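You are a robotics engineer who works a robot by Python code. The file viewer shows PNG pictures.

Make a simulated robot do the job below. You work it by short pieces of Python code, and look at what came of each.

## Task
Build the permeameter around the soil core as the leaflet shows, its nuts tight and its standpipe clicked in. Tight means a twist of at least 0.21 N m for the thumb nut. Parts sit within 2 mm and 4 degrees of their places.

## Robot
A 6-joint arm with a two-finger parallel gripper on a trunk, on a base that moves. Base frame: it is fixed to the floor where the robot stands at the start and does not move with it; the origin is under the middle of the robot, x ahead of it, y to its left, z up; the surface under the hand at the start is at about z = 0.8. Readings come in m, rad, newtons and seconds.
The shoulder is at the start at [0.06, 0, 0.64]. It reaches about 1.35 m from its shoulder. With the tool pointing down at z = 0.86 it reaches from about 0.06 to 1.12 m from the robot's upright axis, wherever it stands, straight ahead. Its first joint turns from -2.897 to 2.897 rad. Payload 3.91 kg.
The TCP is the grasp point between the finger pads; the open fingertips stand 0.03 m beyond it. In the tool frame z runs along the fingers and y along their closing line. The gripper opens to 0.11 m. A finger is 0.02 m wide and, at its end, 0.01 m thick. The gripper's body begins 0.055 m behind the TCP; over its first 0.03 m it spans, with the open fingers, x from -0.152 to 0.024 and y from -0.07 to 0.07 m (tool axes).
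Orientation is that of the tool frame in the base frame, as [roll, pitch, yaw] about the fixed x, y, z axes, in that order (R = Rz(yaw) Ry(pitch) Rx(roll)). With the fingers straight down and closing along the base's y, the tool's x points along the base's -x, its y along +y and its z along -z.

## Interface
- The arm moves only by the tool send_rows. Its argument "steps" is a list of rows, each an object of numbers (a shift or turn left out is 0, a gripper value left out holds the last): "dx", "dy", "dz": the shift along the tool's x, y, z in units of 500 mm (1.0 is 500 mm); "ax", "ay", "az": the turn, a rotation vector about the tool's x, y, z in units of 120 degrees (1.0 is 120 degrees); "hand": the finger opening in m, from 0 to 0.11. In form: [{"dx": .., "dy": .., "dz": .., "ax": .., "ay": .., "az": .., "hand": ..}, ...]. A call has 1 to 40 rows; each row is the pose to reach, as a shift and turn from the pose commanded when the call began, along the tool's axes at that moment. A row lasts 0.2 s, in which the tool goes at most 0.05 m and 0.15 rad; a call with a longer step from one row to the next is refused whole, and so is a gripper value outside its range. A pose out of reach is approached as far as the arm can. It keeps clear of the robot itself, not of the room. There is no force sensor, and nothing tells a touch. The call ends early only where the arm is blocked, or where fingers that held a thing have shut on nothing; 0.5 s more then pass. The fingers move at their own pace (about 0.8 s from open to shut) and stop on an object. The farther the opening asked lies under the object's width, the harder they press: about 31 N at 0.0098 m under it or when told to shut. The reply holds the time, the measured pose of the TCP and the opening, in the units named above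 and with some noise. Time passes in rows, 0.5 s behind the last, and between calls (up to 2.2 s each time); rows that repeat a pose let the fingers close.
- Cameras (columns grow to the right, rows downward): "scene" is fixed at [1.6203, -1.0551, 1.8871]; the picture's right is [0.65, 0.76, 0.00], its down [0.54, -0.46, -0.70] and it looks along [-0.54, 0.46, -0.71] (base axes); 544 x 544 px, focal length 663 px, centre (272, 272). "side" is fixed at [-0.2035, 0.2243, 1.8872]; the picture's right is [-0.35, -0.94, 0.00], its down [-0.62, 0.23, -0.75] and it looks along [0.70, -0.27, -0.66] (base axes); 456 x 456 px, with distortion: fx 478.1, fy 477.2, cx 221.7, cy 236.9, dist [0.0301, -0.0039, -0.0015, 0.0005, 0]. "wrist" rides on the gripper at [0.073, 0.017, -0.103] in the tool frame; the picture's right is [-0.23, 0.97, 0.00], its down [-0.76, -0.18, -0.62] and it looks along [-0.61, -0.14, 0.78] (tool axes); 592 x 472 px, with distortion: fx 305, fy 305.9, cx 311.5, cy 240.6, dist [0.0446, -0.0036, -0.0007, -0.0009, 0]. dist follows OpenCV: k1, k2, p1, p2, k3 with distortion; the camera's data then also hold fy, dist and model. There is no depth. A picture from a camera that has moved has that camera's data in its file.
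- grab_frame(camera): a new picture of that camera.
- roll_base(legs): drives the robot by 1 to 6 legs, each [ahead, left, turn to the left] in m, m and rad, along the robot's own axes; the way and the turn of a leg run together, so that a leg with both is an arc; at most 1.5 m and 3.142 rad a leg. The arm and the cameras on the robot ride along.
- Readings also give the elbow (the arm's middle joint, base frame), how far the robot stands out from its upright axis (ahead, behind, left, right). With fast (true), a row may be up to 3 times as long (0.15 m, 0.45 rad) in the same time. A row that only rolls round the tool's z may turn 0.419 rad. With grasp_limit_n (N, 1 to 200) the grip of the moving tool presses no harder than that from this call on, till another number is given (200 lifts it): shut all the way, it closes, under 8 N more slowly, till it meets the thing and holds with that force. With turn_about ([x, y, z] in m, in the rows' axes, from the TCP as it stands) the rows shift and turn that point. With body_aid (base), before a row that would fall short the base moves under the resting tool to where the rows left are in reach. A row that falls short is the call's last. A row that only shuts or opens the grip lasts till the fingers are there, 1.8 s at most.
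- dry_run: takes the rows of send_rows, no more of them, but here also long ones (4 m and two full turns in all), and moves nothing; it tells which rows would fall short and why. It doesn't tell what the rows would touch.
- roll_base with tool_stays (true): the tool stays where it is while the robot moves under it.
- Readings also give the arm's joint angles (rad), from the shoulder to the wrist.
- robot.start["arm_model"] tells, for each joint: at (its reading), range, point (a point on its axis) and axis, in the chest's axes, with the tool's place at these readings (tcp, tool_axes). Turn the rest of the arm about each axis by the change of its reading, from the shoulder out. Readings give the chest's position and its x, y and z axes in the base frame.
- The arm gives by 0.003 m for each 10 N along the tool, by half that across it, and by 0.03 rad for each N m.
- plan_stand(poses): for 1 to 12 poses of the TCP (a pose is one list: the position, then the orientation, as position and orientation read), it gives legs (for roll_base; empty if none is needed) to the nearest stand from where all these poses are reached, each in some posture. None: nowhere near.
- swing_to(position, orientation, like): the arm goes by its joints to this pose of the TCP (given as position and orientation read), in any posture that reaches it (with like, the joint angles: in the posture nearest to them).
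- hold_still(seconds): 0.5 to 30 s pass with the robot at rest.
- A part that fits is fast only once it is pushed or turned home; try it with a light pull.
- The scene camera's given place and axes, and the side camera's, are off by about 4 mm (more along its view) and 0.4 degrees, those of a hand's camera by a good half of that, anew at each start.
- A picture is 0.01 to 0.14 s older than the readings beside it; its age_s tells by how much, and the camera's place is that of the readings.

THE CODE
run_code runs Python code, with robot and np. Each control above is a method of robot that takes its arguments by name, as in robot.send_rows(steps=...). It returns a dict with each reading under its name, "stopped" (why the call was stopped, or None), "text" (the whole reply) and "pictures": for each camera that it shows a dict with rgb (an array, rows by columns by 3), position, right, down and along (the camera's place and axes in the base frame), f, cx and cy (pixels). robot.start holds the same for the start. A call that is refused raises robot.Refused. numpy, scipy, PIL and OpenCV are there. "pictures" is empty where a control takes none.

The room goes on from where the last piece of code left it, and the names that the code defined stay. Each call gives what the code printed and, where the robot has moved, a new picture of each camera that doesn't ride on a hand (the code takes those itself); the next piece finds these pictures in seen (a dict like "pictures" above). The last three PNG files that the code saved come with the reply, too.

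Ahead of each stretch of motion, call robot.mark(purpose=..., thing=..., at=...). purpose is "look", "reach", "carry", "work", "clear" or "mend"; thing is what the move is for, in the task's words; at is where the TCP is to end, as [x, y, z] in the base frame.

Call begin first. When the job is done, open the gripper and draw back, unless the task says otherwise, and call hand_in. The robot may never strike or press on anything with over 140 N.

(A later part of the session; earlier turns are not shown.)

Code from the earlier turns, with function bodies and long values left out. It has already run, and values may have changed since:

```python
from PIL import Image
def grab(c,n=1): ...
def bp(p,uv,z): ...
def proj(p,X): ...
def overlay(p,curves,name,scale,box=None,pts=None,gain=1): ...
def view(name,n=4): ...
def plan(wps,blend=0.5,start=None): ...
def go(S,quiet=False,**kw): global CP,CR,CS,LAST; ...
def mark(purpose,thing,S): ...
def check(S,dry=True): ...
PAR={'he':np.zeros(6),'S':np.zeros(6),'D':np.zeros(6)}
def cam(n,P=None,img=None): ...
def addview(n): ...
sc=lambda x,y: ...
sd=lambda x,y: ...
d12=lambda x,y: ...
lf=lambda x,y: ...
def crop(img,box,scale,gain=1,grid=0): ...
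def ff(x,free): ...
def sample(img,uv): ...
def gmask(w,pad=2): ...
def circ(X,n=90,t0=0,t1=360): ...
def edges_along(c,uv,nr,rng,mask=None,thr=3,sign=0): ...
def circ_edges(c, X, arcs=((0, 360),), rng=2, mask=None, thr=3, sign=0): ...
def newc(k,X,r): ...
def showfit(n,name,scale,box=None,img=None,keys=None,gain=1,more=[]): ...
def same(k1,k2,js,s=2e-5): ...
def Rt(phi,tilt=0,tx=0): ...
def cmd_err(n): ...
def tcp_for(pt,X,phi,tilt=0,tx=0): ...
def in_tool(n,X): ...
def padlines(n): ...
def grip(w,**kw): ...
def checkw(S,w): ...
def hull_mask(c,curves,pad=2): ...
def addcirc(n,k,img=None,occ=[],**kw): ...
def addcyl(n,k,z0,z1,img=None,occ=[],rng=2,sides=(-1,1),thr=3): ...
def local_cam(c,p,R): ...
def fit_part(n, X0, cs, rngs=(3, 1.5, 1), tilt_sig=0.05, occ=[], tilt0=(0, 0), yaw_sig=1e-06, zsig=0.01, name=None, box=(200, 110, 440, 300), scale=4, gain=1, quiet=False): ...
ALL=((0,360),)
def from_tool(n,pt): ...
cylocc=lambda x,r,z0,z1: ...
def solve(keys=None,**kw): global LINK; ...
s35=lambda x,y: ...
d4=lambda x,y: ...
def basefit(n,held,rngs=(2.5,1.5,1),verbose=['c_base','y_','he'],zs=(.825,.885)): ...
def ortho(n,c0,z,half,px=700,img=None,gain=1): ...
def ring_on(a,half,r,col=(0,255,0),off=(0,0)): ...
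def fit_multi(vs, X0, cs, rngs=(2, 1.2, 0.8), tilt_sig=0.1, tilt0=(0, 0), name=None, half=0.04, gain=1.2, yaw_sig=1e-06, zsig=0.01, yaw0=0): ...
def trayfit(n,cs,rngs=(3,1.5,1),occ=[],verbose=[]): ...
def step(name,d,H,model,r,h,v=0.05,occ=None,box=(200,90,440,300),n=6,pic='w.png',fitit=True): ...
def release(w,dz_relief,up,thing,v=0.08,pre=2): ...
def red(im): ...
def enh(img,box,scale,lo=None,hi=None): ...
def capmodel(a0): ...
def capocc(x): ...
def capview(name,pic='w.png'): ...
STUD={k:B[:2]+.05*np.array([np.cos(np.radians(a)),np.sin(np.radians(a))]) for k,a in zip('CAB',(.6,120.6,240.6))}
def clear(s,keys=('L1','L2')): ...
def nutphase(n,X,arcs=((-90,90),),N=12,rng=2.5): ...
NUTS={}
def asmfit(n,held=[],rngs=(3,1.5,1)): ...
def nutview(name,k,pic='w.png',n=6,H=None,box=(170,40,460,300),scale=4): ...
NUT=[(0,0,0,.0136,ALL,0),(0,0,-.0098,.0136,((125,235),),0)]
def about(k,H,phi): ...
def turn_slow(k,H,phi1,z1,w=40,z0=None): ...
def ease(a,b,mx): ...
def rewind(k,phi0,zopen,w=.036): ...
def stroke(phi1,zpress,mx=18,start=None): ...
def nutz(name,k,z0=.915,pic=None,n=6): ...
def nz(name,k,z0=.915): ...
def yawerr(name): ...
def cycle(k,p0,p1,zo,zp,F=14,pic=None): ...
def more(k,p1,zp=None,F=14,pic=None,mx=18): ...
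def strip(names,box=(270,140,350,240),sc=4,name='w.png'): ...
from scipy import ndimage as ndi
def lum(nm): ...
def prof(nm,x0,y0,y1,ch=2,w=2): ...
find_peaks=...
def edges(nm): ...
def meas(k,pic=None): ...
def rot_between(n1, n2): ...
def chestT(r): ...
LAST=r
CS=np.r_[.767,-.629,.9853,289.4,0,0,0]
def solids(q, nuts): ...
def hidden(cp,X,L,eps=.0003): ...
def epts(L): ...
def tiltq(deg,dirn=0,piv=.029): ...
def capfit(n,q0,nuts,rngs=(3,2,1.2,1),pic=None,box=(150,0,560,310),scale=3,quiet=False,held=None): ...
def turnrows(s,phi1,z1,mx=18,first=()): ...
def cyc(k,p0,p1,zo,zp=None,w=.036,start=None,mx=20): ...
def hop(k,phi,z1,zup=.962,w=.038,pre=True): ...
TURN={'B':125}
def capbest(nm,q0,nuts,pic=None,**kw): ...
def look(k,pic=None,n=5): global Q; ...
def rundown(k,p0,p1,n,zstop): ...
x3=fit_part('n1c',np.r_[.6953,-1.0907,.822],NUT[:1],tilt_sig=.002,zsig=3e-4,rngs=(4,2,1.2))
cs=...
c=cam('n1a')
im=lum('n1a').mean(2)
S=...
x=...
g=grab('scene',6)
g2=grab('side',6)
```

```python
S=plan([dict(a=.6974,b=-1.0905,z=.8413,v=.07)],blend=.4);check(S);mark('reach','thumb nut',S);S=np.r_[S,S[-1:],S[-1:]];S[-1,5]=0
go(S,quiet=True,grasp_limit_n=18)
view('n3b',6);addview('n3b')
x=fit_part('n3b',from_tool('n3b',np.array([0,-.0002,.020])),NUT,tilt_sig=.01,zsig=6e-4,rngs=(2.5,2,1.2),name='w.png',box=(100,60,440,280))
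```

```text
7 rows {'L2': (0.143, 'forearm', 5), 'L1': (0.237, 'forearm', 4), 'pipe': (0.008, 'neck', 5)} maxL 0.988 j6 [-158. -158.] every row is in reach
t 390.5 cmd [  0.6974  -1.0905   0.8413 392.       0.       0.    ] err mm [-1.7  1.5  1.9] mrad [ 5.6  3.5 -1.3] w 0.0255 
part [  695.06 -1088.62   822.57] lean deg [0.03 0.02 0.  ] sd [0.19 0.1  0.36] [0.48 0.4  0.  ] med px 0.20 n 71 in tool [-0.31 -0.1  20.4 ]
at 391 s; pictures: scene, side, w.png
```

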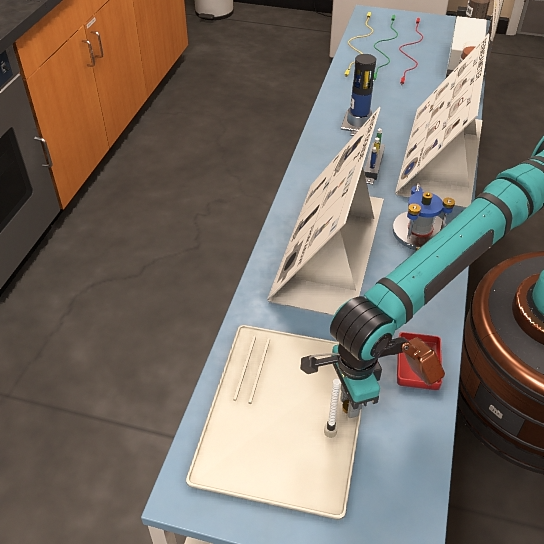

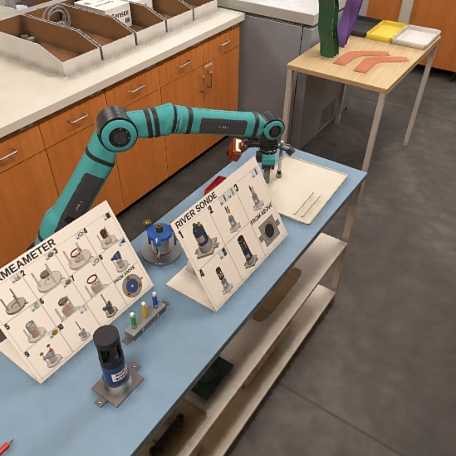

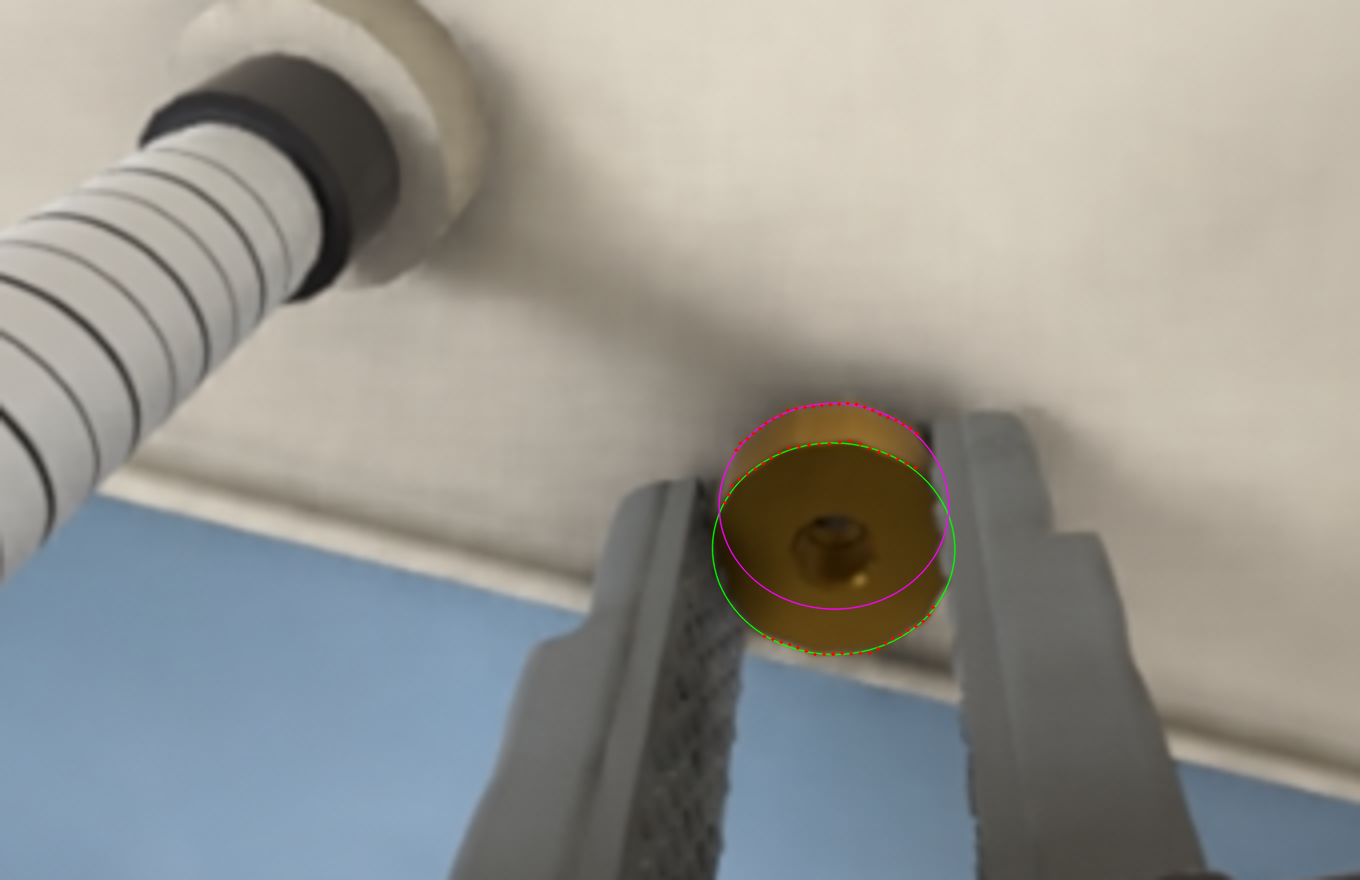

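```python
HN=in_tool('n3b',x);OFF=np.array([-.0012,.0003]);t=about('A',HN,361)
S=plan([dict(a=.699,b=-1.088,z=.875,v=.1),dict(a=.715,b=-1.06,z=.95,v=.18),dict(a=.78,b=-.93,z=.978,phi=380),dict(a=.775,b=-.62,phi=361),dict(a=t[0],b=t[1],z=.974,v=.15),dict(z=.9525,v=.05)],blend=.5)
checkw(S,.026);mark('carry','thumb nut',S);go(S)
def heldview(nm,k,pic='w.png'):
    global HN
    view(nm,6);addview(nm);x=fit_part(nm,from_tool(nm,HN),NUT,tilt_sig=.02,zsig=6e-4,rngs=(2,1.2));HN=in_tool(nm,x)
    N=dict(NUTS);N[k]=x[2];q,N,_=capbest(nm,tiltq(0),N,held=k,pic=pic)
    print('nut off stud',np.round((N[k][:2]-STUD[k])*1000,2),'by grip',np.round((from_tool(nm,HN)-np.r_[STUD[k],0])*1000,2))
heldview('n3c','A')
```

```text
23 rows {'L2': (0.025, 'cam', 20), 'L1': (0.038, 'cop', 20), 'pipe': (0.009, 'neck', 0)} maxL 0.979 j6 [-167. -149.] every row is in reach
t 396.0 cmd [  0.7525  -0.5033   0.9525 361.       0.       0.    ] err mm [-0.6  0.6  3.3] mrad [1.5 3.  1.7] w 0.0255 [-0.117, -0.192, 0.0, 1.97, -0.002, 1.358, -2.915]
part [ 751.86 -502.25  935.99] lean deg [0.31 0.25 0.  ] sd [0.2  0.11 0.39] [0.75 0.5  0.  ] med px 0.26 n 68 in tool [-0.35 -0.13 20.66]
n3c cap shift [-0.2 -0.1  0. ] tilt deg [-0.   0.1 -0.2] ears {'A': 898.1, 'B': 898.1, 'C': 897.9} nuts {'C': 912.26, 'B': 912.09, 'A': 934.86} fit 0.89/467 cmd err [-2.   1.5  4.3] [ 1.3  4.4 -0.2]
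nut off stud [-0.12  1.07] by grip [ -0.85   1.22 936.17]
at 396 s; pictures: scene, side, w.png
```

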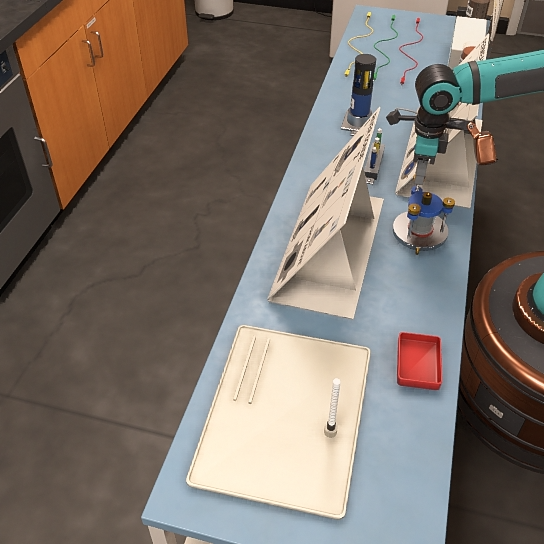

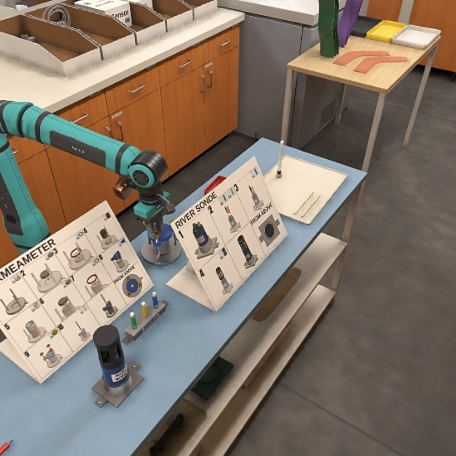

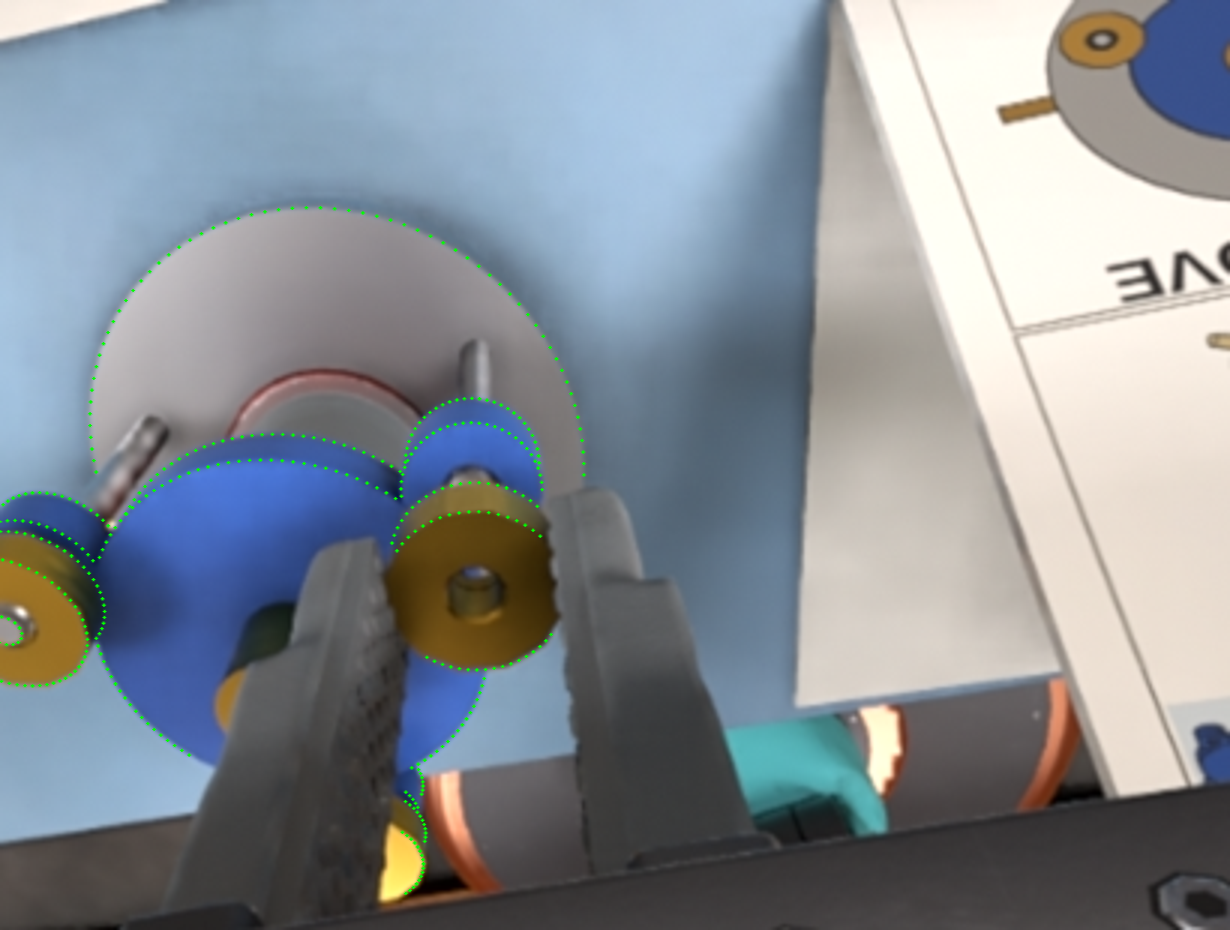

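```python
OFF=np.array([-.0015,.0010]);t=about('A',HN,361)
S=plan([dict(a=t[0],b=t[1],z=.948,v=.02),dict(z=.9322,v=.02)],blend=.3);mark('carry','thumb nut',S);go(S)
heldview('n3d','A')
```

```text
t 397.7 cmd [  0.7528  -0.504    0.9322 361.       0.       0.    ] err mm [-1.2  0.3  4.9] mrad [3.6 1.1 1.7] w 0.0255 [-0.12, -0.185, 0.0, 2.0, -0.003, 1.323, -2.911]
part [ 752.14 -503.29  916.51] lean deg [0.42 0.05 0.  ] sd [0.18 0.11 0.37] [0.75 0.49 0.  ] med px 0.22 n 70 in tool [-0.34 -0.08 20.67]
n3d cap shift [-0.2 -0.1  0.1] tilt deg [ 0.2  0.1 -0. ] ears {'A': 898.2, 'B': 898.0, 'C': 898.0} nuts {'C': 912.17, 'B': 912.33, 'A': 916.3} fit 0.89/440 cmd err [-1.7  1.   5.7] [2.8 2.4 0.9]
nut off stud [ 0.28 -0.  ] by grip [ -0.25   0.08 917.26]
at 398 s; pictures: scene, side, w.png
```

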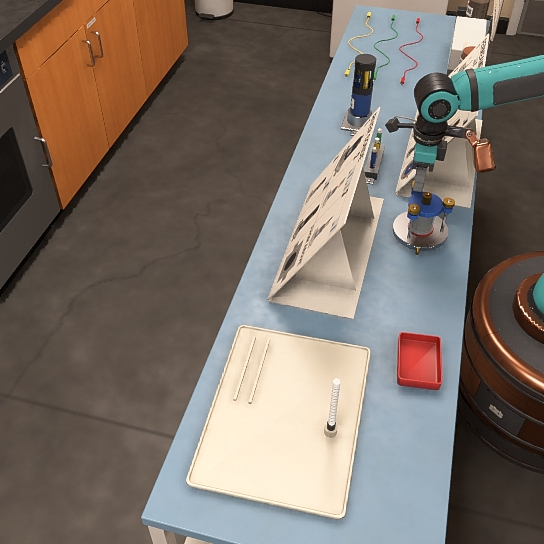

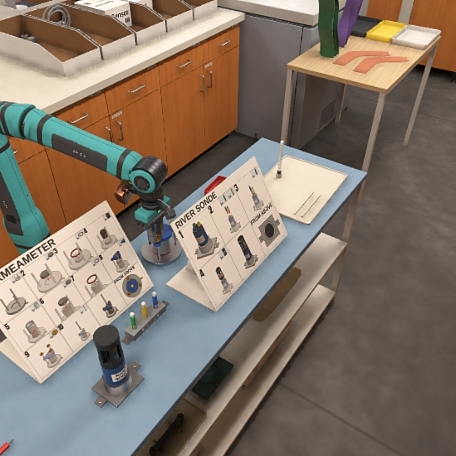

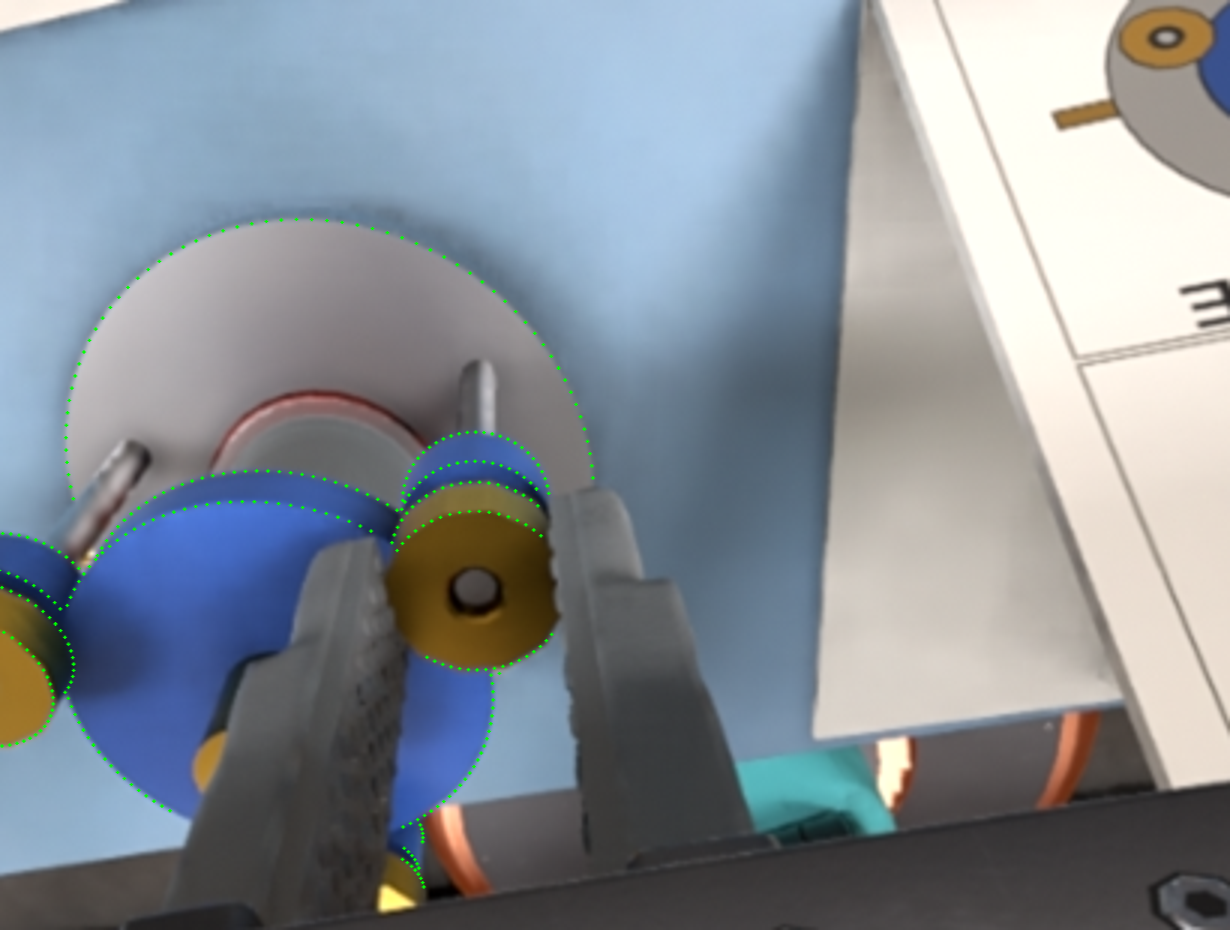

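```python
print({k:v for k,v in LAST.items() if 'allow' in k},robot.start['arm_model']['joints'][-1] if 'joints' in robot.start['arm_model'] else '')
NUTS['A']=.916;S=turn_slow('A',HN,266,.9315,w=60,z0=.932);check(S);mark('work','thumb nut',S);go(S,grasp_limit_n=16);TURN['A']=95
look('A','w.png')
g=grab('scene',6);g2=grab('side',6)
Image.fromarray(np.hstack([overlay(cam('S',img=g),[],None,5,(350,80,510,240)),overlay(cam('D',img=g2),[],None,5,(60,120,220,280))])).save('w2.png')
```

```text
{"joints allow a turn about the tool's z of": [5.76, 0.0]} 
10 rows {'L2': (0.026, 'cam', 0), 'L1': (0.021, 'cam', 9), 'pipe': (0.483, 'cop', 7)} maxL 0.691 j6 [-163.  -72.] every row is in reach
t 400.2 cmd [  0.7533  -0.5038   0.9315 266.       0.       0.    ] err mm [-1.8  0.   5.2] mrad [ 3.  -0.8  1.6] w 0.0255 [-0.119, -0.185, 0.0, 2.0, -0.003, 1.325, -1.257]
t27 cap shift [-0.4 -0.2 -0.2] tilt deg [-0.2 -0.1 -0.3] ears {'A': 897.6, 'B': 897.9, 'C': 897.8} nuts {'C': 911.64, 'B': 912.22, 'A': 916.04} fit 0.87/428 cmd err [-1.3  1.4  5.8] [ 2.6 -0.1  3.4]
    phase 18.3 rel -7.7
at 400 s; pictures: scene, side, w.png, w2.png
```

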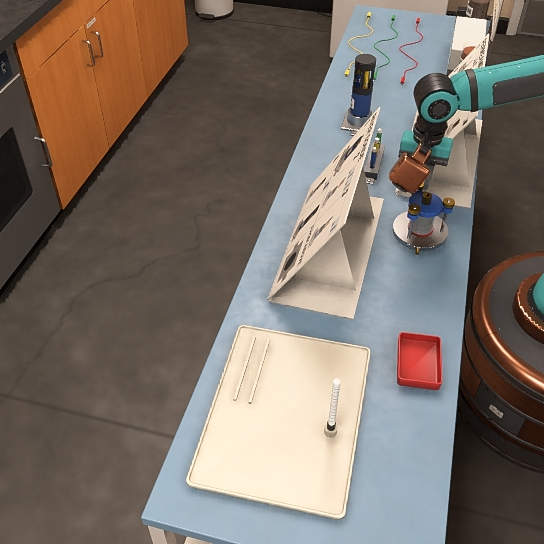

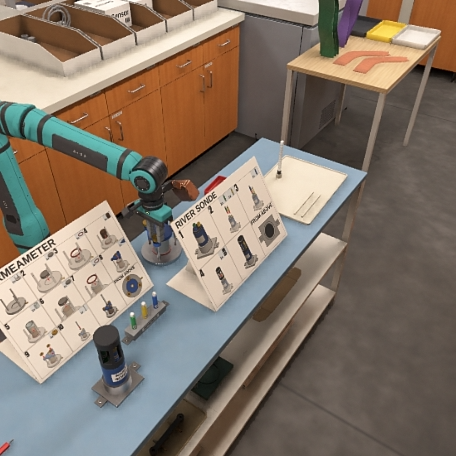

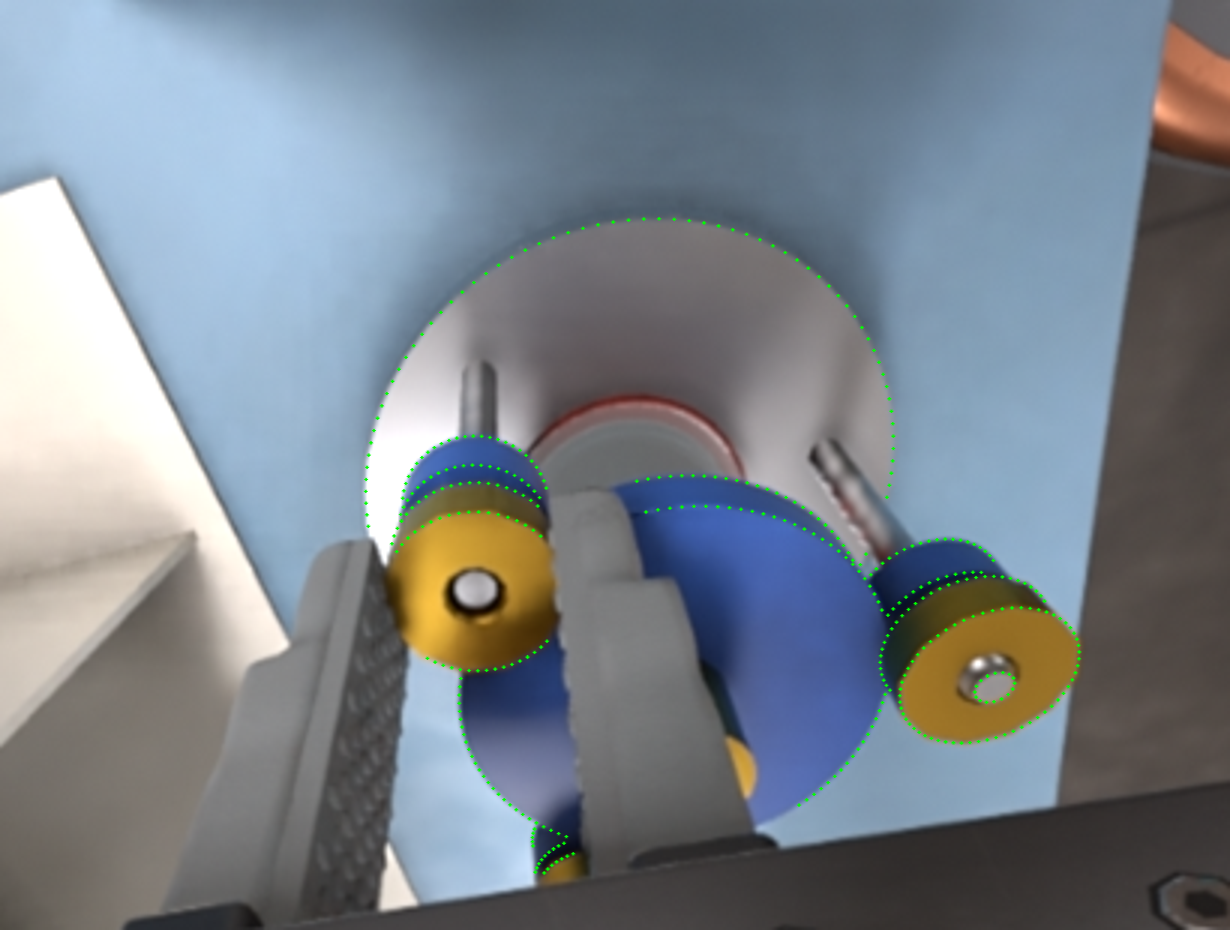

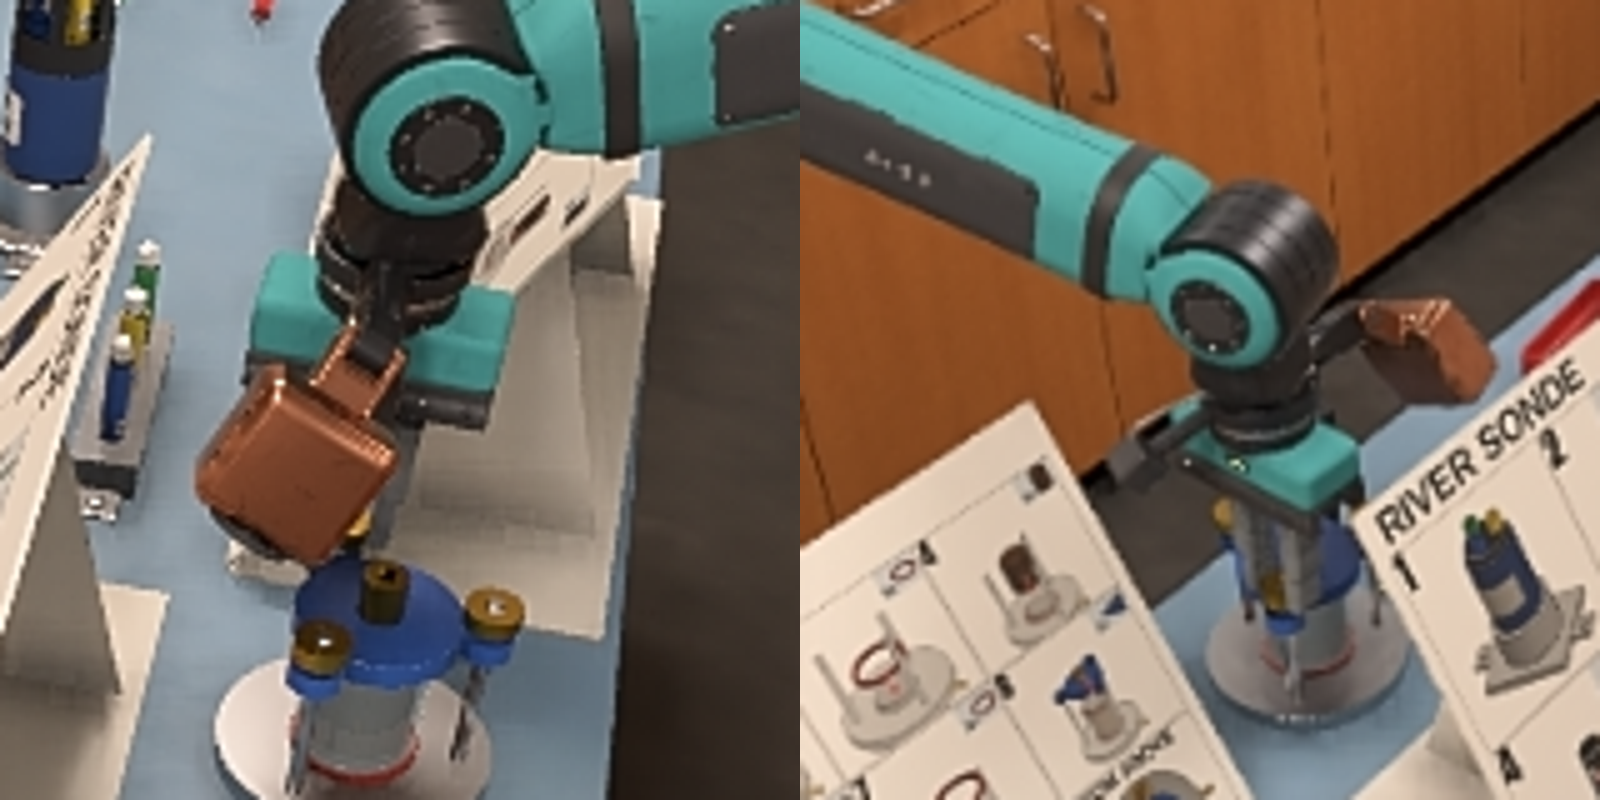

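```python
OFF=np.array([-.0014,.0008]);rundown('A',364,264,6,.9128)
```

```text
t 405.2 cmd [  0.7531  -0.5039   0.9285 264.       0.       0.    ] err mm [-1.9  0.9  3.5] mrad [ 8.5 -5.5 -3.5] w 0.0255 
t28 cap shift [-0.4 -0.3 -0.3] tilt deg [-0.2 -0.1 -0.1] ears {'A': 897.6, 'B': 897.8, 'C': 897.8} nuts {'C': 911.64, 'B': 912.38, 'A': 916.06} fit 0.90/408 cmd err [-1.2  1.9  3.8] [ 7.9 -5.7 -2.5]
    phase 16.0 rel -8.0
    turned 195
t 410.7 cmd [  0.7531  -0.5039   0.9286 264.       0.       0.    ] err mm [-1.7  0.5  3.1] mrad [ 7.2  1.8 -2.5] w 0.0255 
t29 cap shift [-0.4 -0.3 -0.1] tilt deg [ 0.  -0.  -0.1] ears {'A': 897.9, 'B': 897.9, 'C': 897.9} nuts {'C': 911.57, 'B': 912.38, 'A': 915.77} fit 0.90/414 cmd err [-1.2  0.8  4. ] [ 5.9  1.8 -2.2]
    phase 16.2 rel -7.8
    turned 295
t 415.7 cmd [  0.7531  -0.5039   0.9283 264.       0.       0.    ] err mm [-1.7 -0.5  2.2] mrad [ 2.4 -5.9 -1.5] w 0.0255 
t30 cap shift [-0.3 -0.3 -0.4] tilt deg [-0.2 -0.1 -0.2] ears {'A': 897.4, 'B': 897.7, 'C': 897.8} nuts {'C': 911.57, 'B': 912.38, 'A': 915.15} fit 0.90/412 cmd err [-1.2  0.9  3.3] [ 2.9 -4.1 -2. ]
    phase 17.0 rel -7.0
    turned 395
t 421.1 cmd [  0.7531  -0.5039   0.9277 264.       0.       0.    ] err mm [-1.5 -0.   2.5] mrad [ 7.2  1.8 -2.5] w 0.0255 
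t31 cap shift [-0.3 -0.3 -0.2] tilt deg [-0.2 -0.1 -0.1] ears {'A': 897.6, 'B': 897.9, 'C': 897.8} nuts {'C': 911.62, 'B': 912.38, 'A': 915.1} fit 0.91/408 cmd err [-1.1  1.3  3.8] [ 7.4  0.5 -2.5]
    phase 16.8 rel -7.2
    turned 495
t 426.2 cmd [  0.7531  -0.5039   0.9276 264.       0.       0.    ] err mm [-1.5  2.1  3.4] mrad [ 9.9 -1.5 -1.5] w 0.0255 
t32 cap shift [-0.3 -0.3 -0.1] tilt deg [-0.1  0.  -0.1] ears {'A': 897.8, 'B': 897.9, 'C': 897.8} nuts {'C': 911.7, 'B': 912.38, 'A': 914.87} fit 0.89/405 cmd err [-1.1  2.3  3.6] [ 8.2 -2.2 -0.7]
    phase 15.8 rel -8.2
    turned 595
t 431.4 cmd [  0.7531  -0.5039   0.9274 264.       0.       0.    ] err mm [-1.4  0.9  2.9] mrad [ 5.8 -2.2 -2.5] w 0.0255 
t33 cap shift [-0.4 -0.3 -0.2] tilt deg [-0.1 -0.1 -0.2] ears {'A': 897.6, 'B': 897.9, 'C': 897.8} nuts {'C': 911.67, 'B': 912.38, 'A': 914.38} fit 0.89/409 cmd err [-1.2  1.2  4. ] [ 4.9 -2.1 -2.4]
    phase 16.4 rel -7.6
    turned 695
at 431 s; pictures: scene, side, w.png
```

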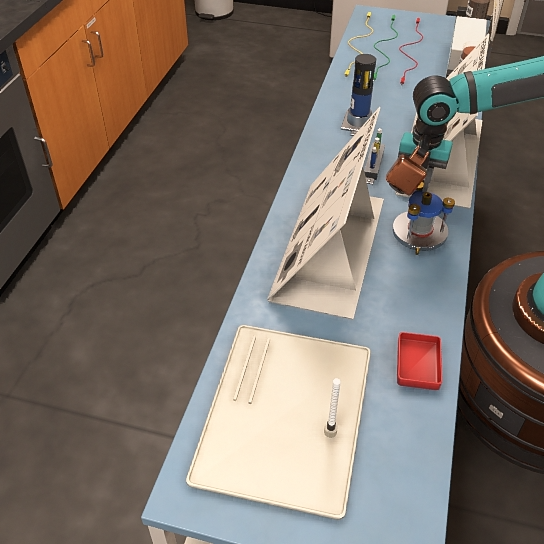

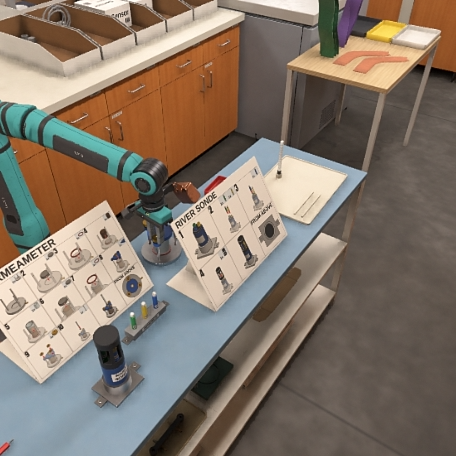

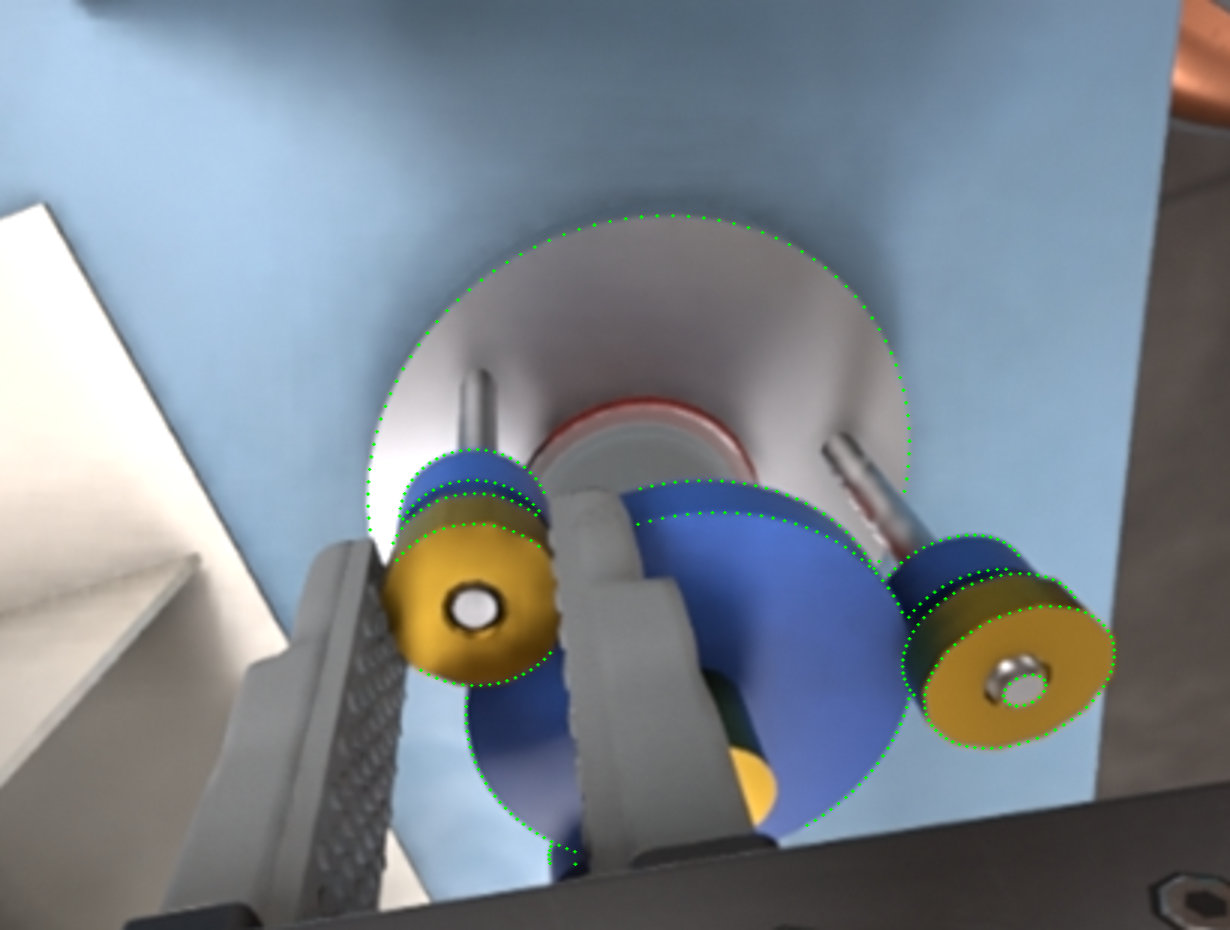

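```python
print({k:PAR[k] for k in ('c_rAo','c_rAi','b_rAo','c_cyo','c_cyi','b_cyo','c_rec','b_rec','c_core','b_core','c_smooth','b_smooth')})
ims=[]
for nm in ('t2','m1','t9','b1','n3d','t33'):
    if nm=='t9':capbest(nm,tiltq(5),{'C':.911})
    c=cam(nm);u=c['position'][:2]-[.7771,-.5461];u/=np.linalg.norm(u);m=proj(c,np.r_[np.array([.7771,-.5461])+u*.025,.82]).astype(int)
    box=(m[0]-50,m[1]-18,m[0]+50,m[1]+32)
    ims.append(overlay(c,[circ([.7771,-.5461,.8181,PAR['c_rAo'][3]]),circ([.7771,-.5461,.8221,PAR['c_cyo'][3]])],None,7,box,gain=1.4))
Image.fromarray(np.vstack([np.hstack(ims[i:i+2]) for i in (0,2,4)])).save('w.png')
```

```text
{'c_rAo': array([ 0.492 , -1.0032,  0.8185,  0.031 , -0.0714]), 'c_rAi': array([ 0.4919, -1.0032,  0.8185,  0.0256,  0.0665]), 'b_rAo': array([ 0.4919, -1.0032,  0.8156,  0.031 ,  0.006 ]), 'c_cyo': array([ 0.6566, -0.9959,  0.8679,  0.0299,  0.0096]), 'c_cyi': array([ 0.6566, -0.9959,  0.8679,  0.0255,  0.0326]), 'b_cyo': array([ 0.6566, -0.9959,  0.8089,  0.0299,  0.0183]), 'c_rec': array([ 0.7767, -0.5459,  0.8181,  0.0258,  0.    ]), 'b_rec': array([ 0.776 , -0.5448,  0.815 ,  0.0258,  0.    ]), 'c_core': array([ 0.5825, -0.9816,  0.8568,  0.0249,  0.0356]), 'b_core': array([ 0.5825, -0.9816,  0.8091,  0.0249, -0.0229]), 'c_smooth': array([ 0.5335, -1.148 ,  0.8192,  0.0249,  0.0642]), 'b_smooth': array([ 0.5335, -1.148 ,  0.8092,  0.0249,  0.0294])}
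t9 cap shift [1.1 0.3 2.3] tilt deg [0.2 4.8 0.4] ears {'A': 902.6, 'B': 902.1, 'C': 896.1} nuts {'C': 910.3} fit 0.86/332 cmd err [-0.1  1.5  1.6] [-3.6  0.4  1.8]
at 431 s; pictures: w.png
```

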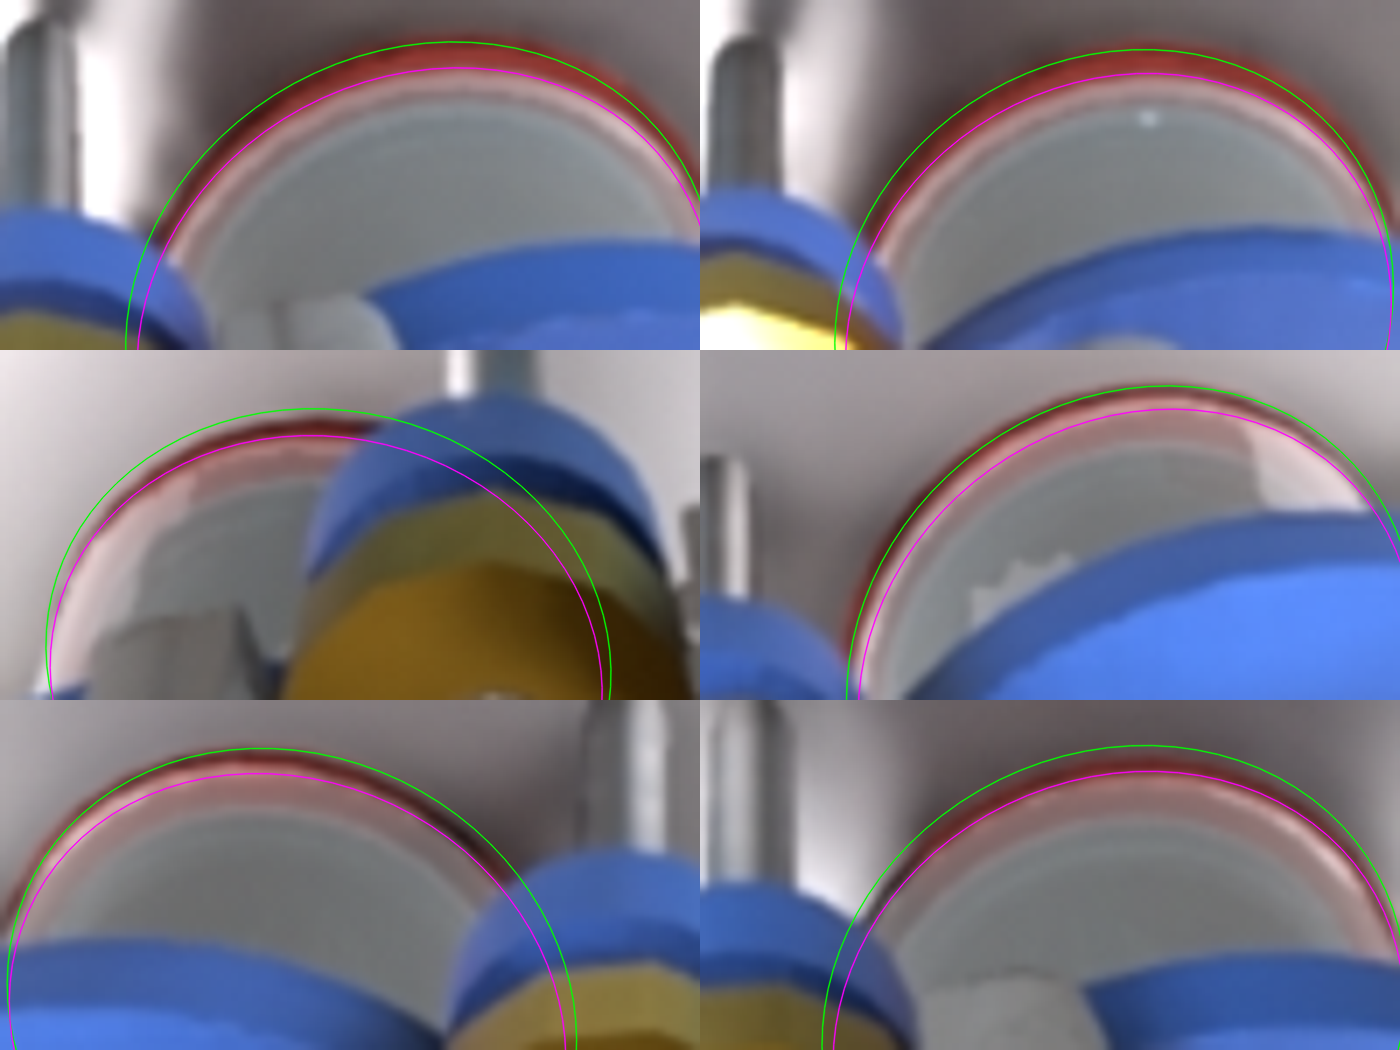

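```python
OFF=np.array([-.0013,.0010]);rundown('A',354,264,7,.9122)
```

```text
t 436.4 cmd [  0.753   -0.5041   0.9269 264.       0.       0.    ] err mm [-1.2 -0.1  3.6] mrad [ 7.9 -1.4  3.5] w 0.0255 
t34 cap shift [-0.3 -0.3 -0.2] tilt deg [-0.1 -0.  -0.2] ears {'A': 897.7, 'B': 897.8, 'C': 897.8} nuts {'C': 911.65, 'B': 912.38, 'A': 914.07} fit 0.89/406 cmd err [-1.   1.8  3.6] [ 8.2 -1.9  3.8]
    phase 16.6 rel -7.4
    turned 785
t 441.6 cmd [  0.753   -0.5041   0.9266 264.       0.       0.    ] err mm [-1.6  0.3  3.7] mrad [ 4.2 -8.1  1.5] w 0.0255 
t35 cap shift [-0.4 -0.3 -0.2] tilt deg [-0.1 -0.1 -0.2] ears {'A': 897.7, 'B': 897.8, 'C': 897.9} nuts {'C': 911.7, 'B': 912.38, 'A': 913.83} fit 0.91/423 cmd err [-1.2  1.2  4. ] [ 5.8 -5.6  1.4]
    phase 17.1 rel -6.9
    turned 875
t 446.4 cmd [  0.753   -0.5041   0.9263 264.       0.       0.    ] err mm [-2.   0.7  2.2] mrad [ 7.7 -3.4 -1.5] w 0.0255 
t36 cap shift [-0.3 -0.4 -0.2] tilt deg [-0.1 -0.  -0.1] ears {'A': 897.7, 'B': 897.8, 'C': 897.8} nuts {'C': 911.69, 'B': 912.38, 'A': 913.51} fit 0.90/419 cmd err [-1.1  1.9  3.7] [ 7.8 -2.9 -1.5]
    phase 16.6 rel -7.4
    turned 965
t 451.4 cmd [  0.753   -0.5041   0.926  264.       0.       0.    ] err mm [-2.1  0.5  2.6] mrad [ 7.1  0.8 -1.5] w 0.0255 
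t37 cap shift [-0.3 -0.4 -0.2] tilt deg [-0.  -0.  -0.1] ears {'A': 897.8, 'B': 897.8, 'C': 897.8} nuts {'C': 911.63, 'B': 912.38, 'A': 913.28} fit 0.90/418 cmd err [-1.   1.9  4.1] [ 7.6  1.3 -2.5]
    phase 16.9 rel -7.1
    turned 1055
t 456.4 cmd [  0.753   -0.5041   0.9258 264.       0.       0.    ] err mm [-1.1 -0.2  2.8] mrad [-0.7  2.7  1.5] w 0.0255 
t38 cap shift [-0.3 -0.3 -0.1] tilt deg [-0.1 -0.1  0. ] ears {'A': 897.8, 'B': 898.0, 'C': 898.0} nuts {'C': 911.7, 'B': 912.38, 'A': 912.99} fit 0.88/420 cmd err [-1.1  1.4  3.8] [0.5 1.8 0.7]
    phase 16.7 rel -7.3
    turned 1145
t 461.5 cmd [  0.753   -0.5041   0.9258 264.       0.       0.    ] err mm [-1.1 -0.2  3. ] mrad [6.1 1.  0.5] w 0.0255 
t39 cap shift [-0.3 -0.3 -0.1] tilt deg [-0.  -0.1  0. ] ears {'A': 897.8, 'B': 897.8, 'C': 898.0} nuts {'C': 911.68, 'B': 912.38, 'A': 912.69} fit 0.90/418 cmd err [-1.1  1.2  3.9] [ 6.9  1.5 -1.4]
    phase 16.1 rel -7.9
    turned 1235
t 466.8 cmd [  0.753   -0.5041   0.9258 264.       0.       0.    ] err mm [-1.1 -0.4  3.2] mrad [ 3.5  4.3 -0.5] w 0.0255 
t40 cap shift [-0.3 -0.3 -0.2] tilt deg [-0.1 -0.1  0. ] ears {'A': 897.7, 'B': 897.9, 'C': 897.9} nuts {'C': 911.63, 'B': 912.38, 'A': 912.3} fit 0.90/420 cmd err [-1.1  1.2  4.1] [ 4.2  3.3 -1.8]
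    phase 16.1 rel -7.9
    turned 1325
at 467 s; pictures: scene, side, w.png
```

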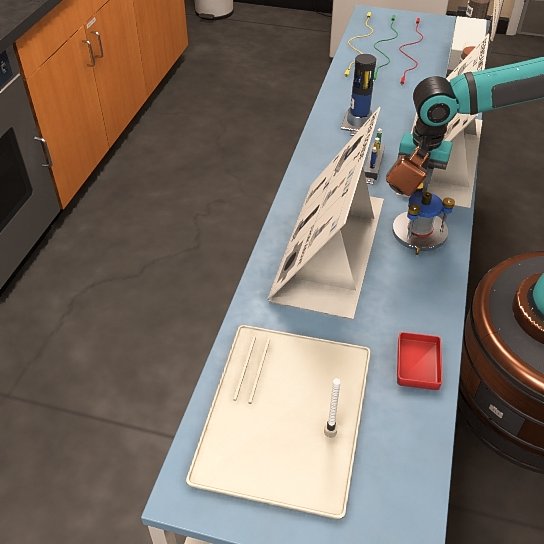

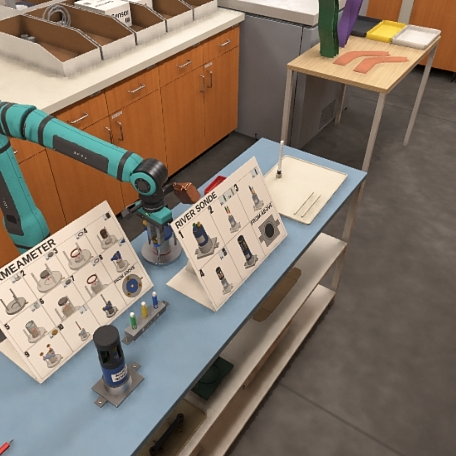

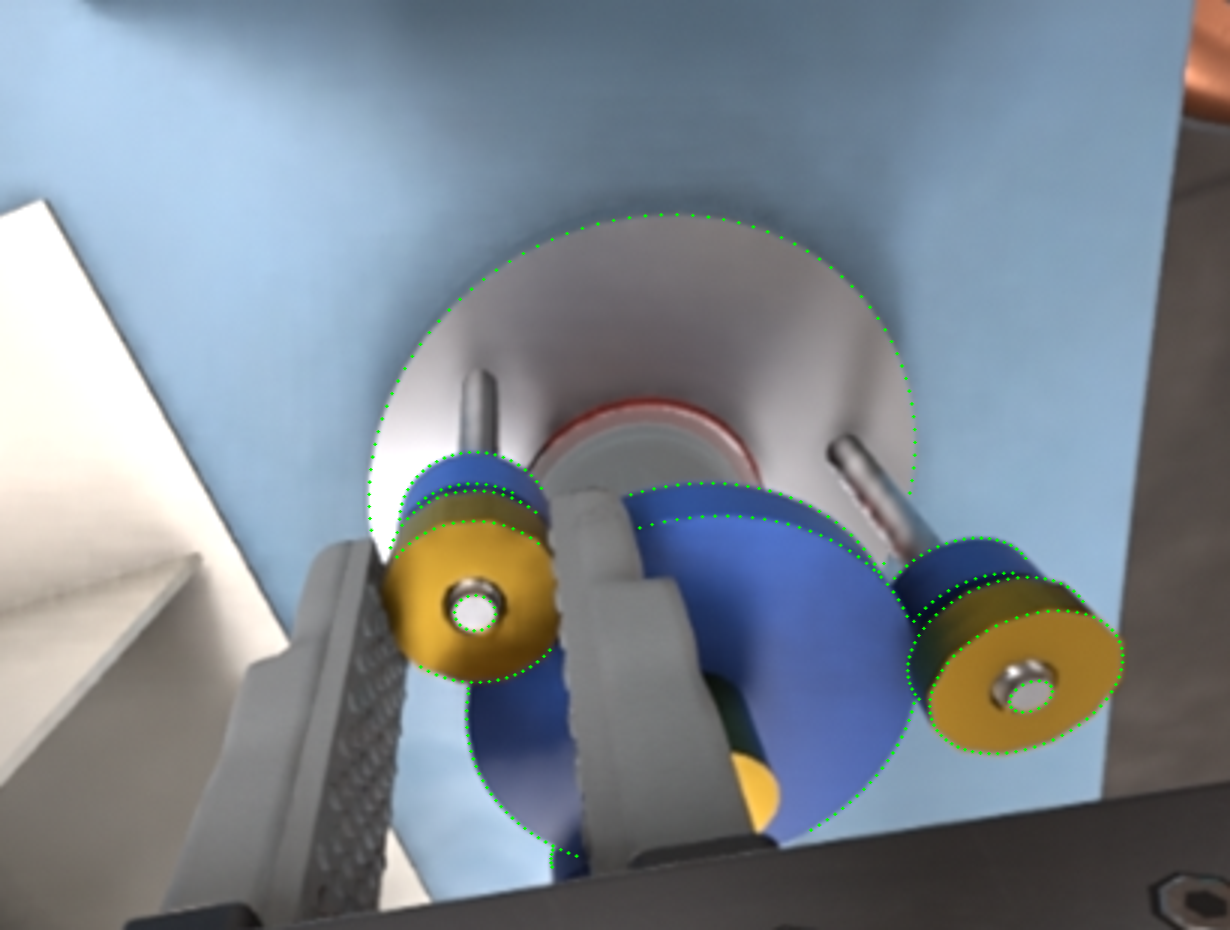

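```python
rundown('A',354,264,2,.9117)
```

```text
t 471.6 cmd [  0.753   -0.5041   0.9258 264.       0.       0.    ] err mm [-1.3 -0.4  3.2] mrad [0.1 0.6 3.5] w 0.0255 
t41 cap shift [-0.3 -0.3 -0.2] tilt deg [-0. -0.  0.] ears {'A': 897.8, 'B': 897.9, 'C': 897.8} nuts {'C': 911.61, 'B': 912.38, 'A': 911.87} fit 0.87/415 cmd err [-1.2  1.1  4. ] [ 2.3 -0.4  2.1]
    phase 17.2 rel -6.8
    turned 1415
t 476.8 cmd [  0.753   -0.5041   0.9258 264.       0.       0.    ] err mm [-0.8 -0.1  3.6] mrad [6.3 3.  3.5] w 0.0255 
t42 cap shift [-0.4 -0.2 -0.3] tilt deg [-0.2 -0.3  0. ] ears {'A': 897.5, 'B': 897.8, 'C': 898.0} nuts {'C': 911.6, 'B': 912.38, 'A': 911.59} fit 0.88/416 cmd err [-1.1  1.4  4.9] [8.  2.2 2.9]
    phase 17.9 rel -6.1
    turned 1505
at 477 s; pictures: scene, side, w.png
```

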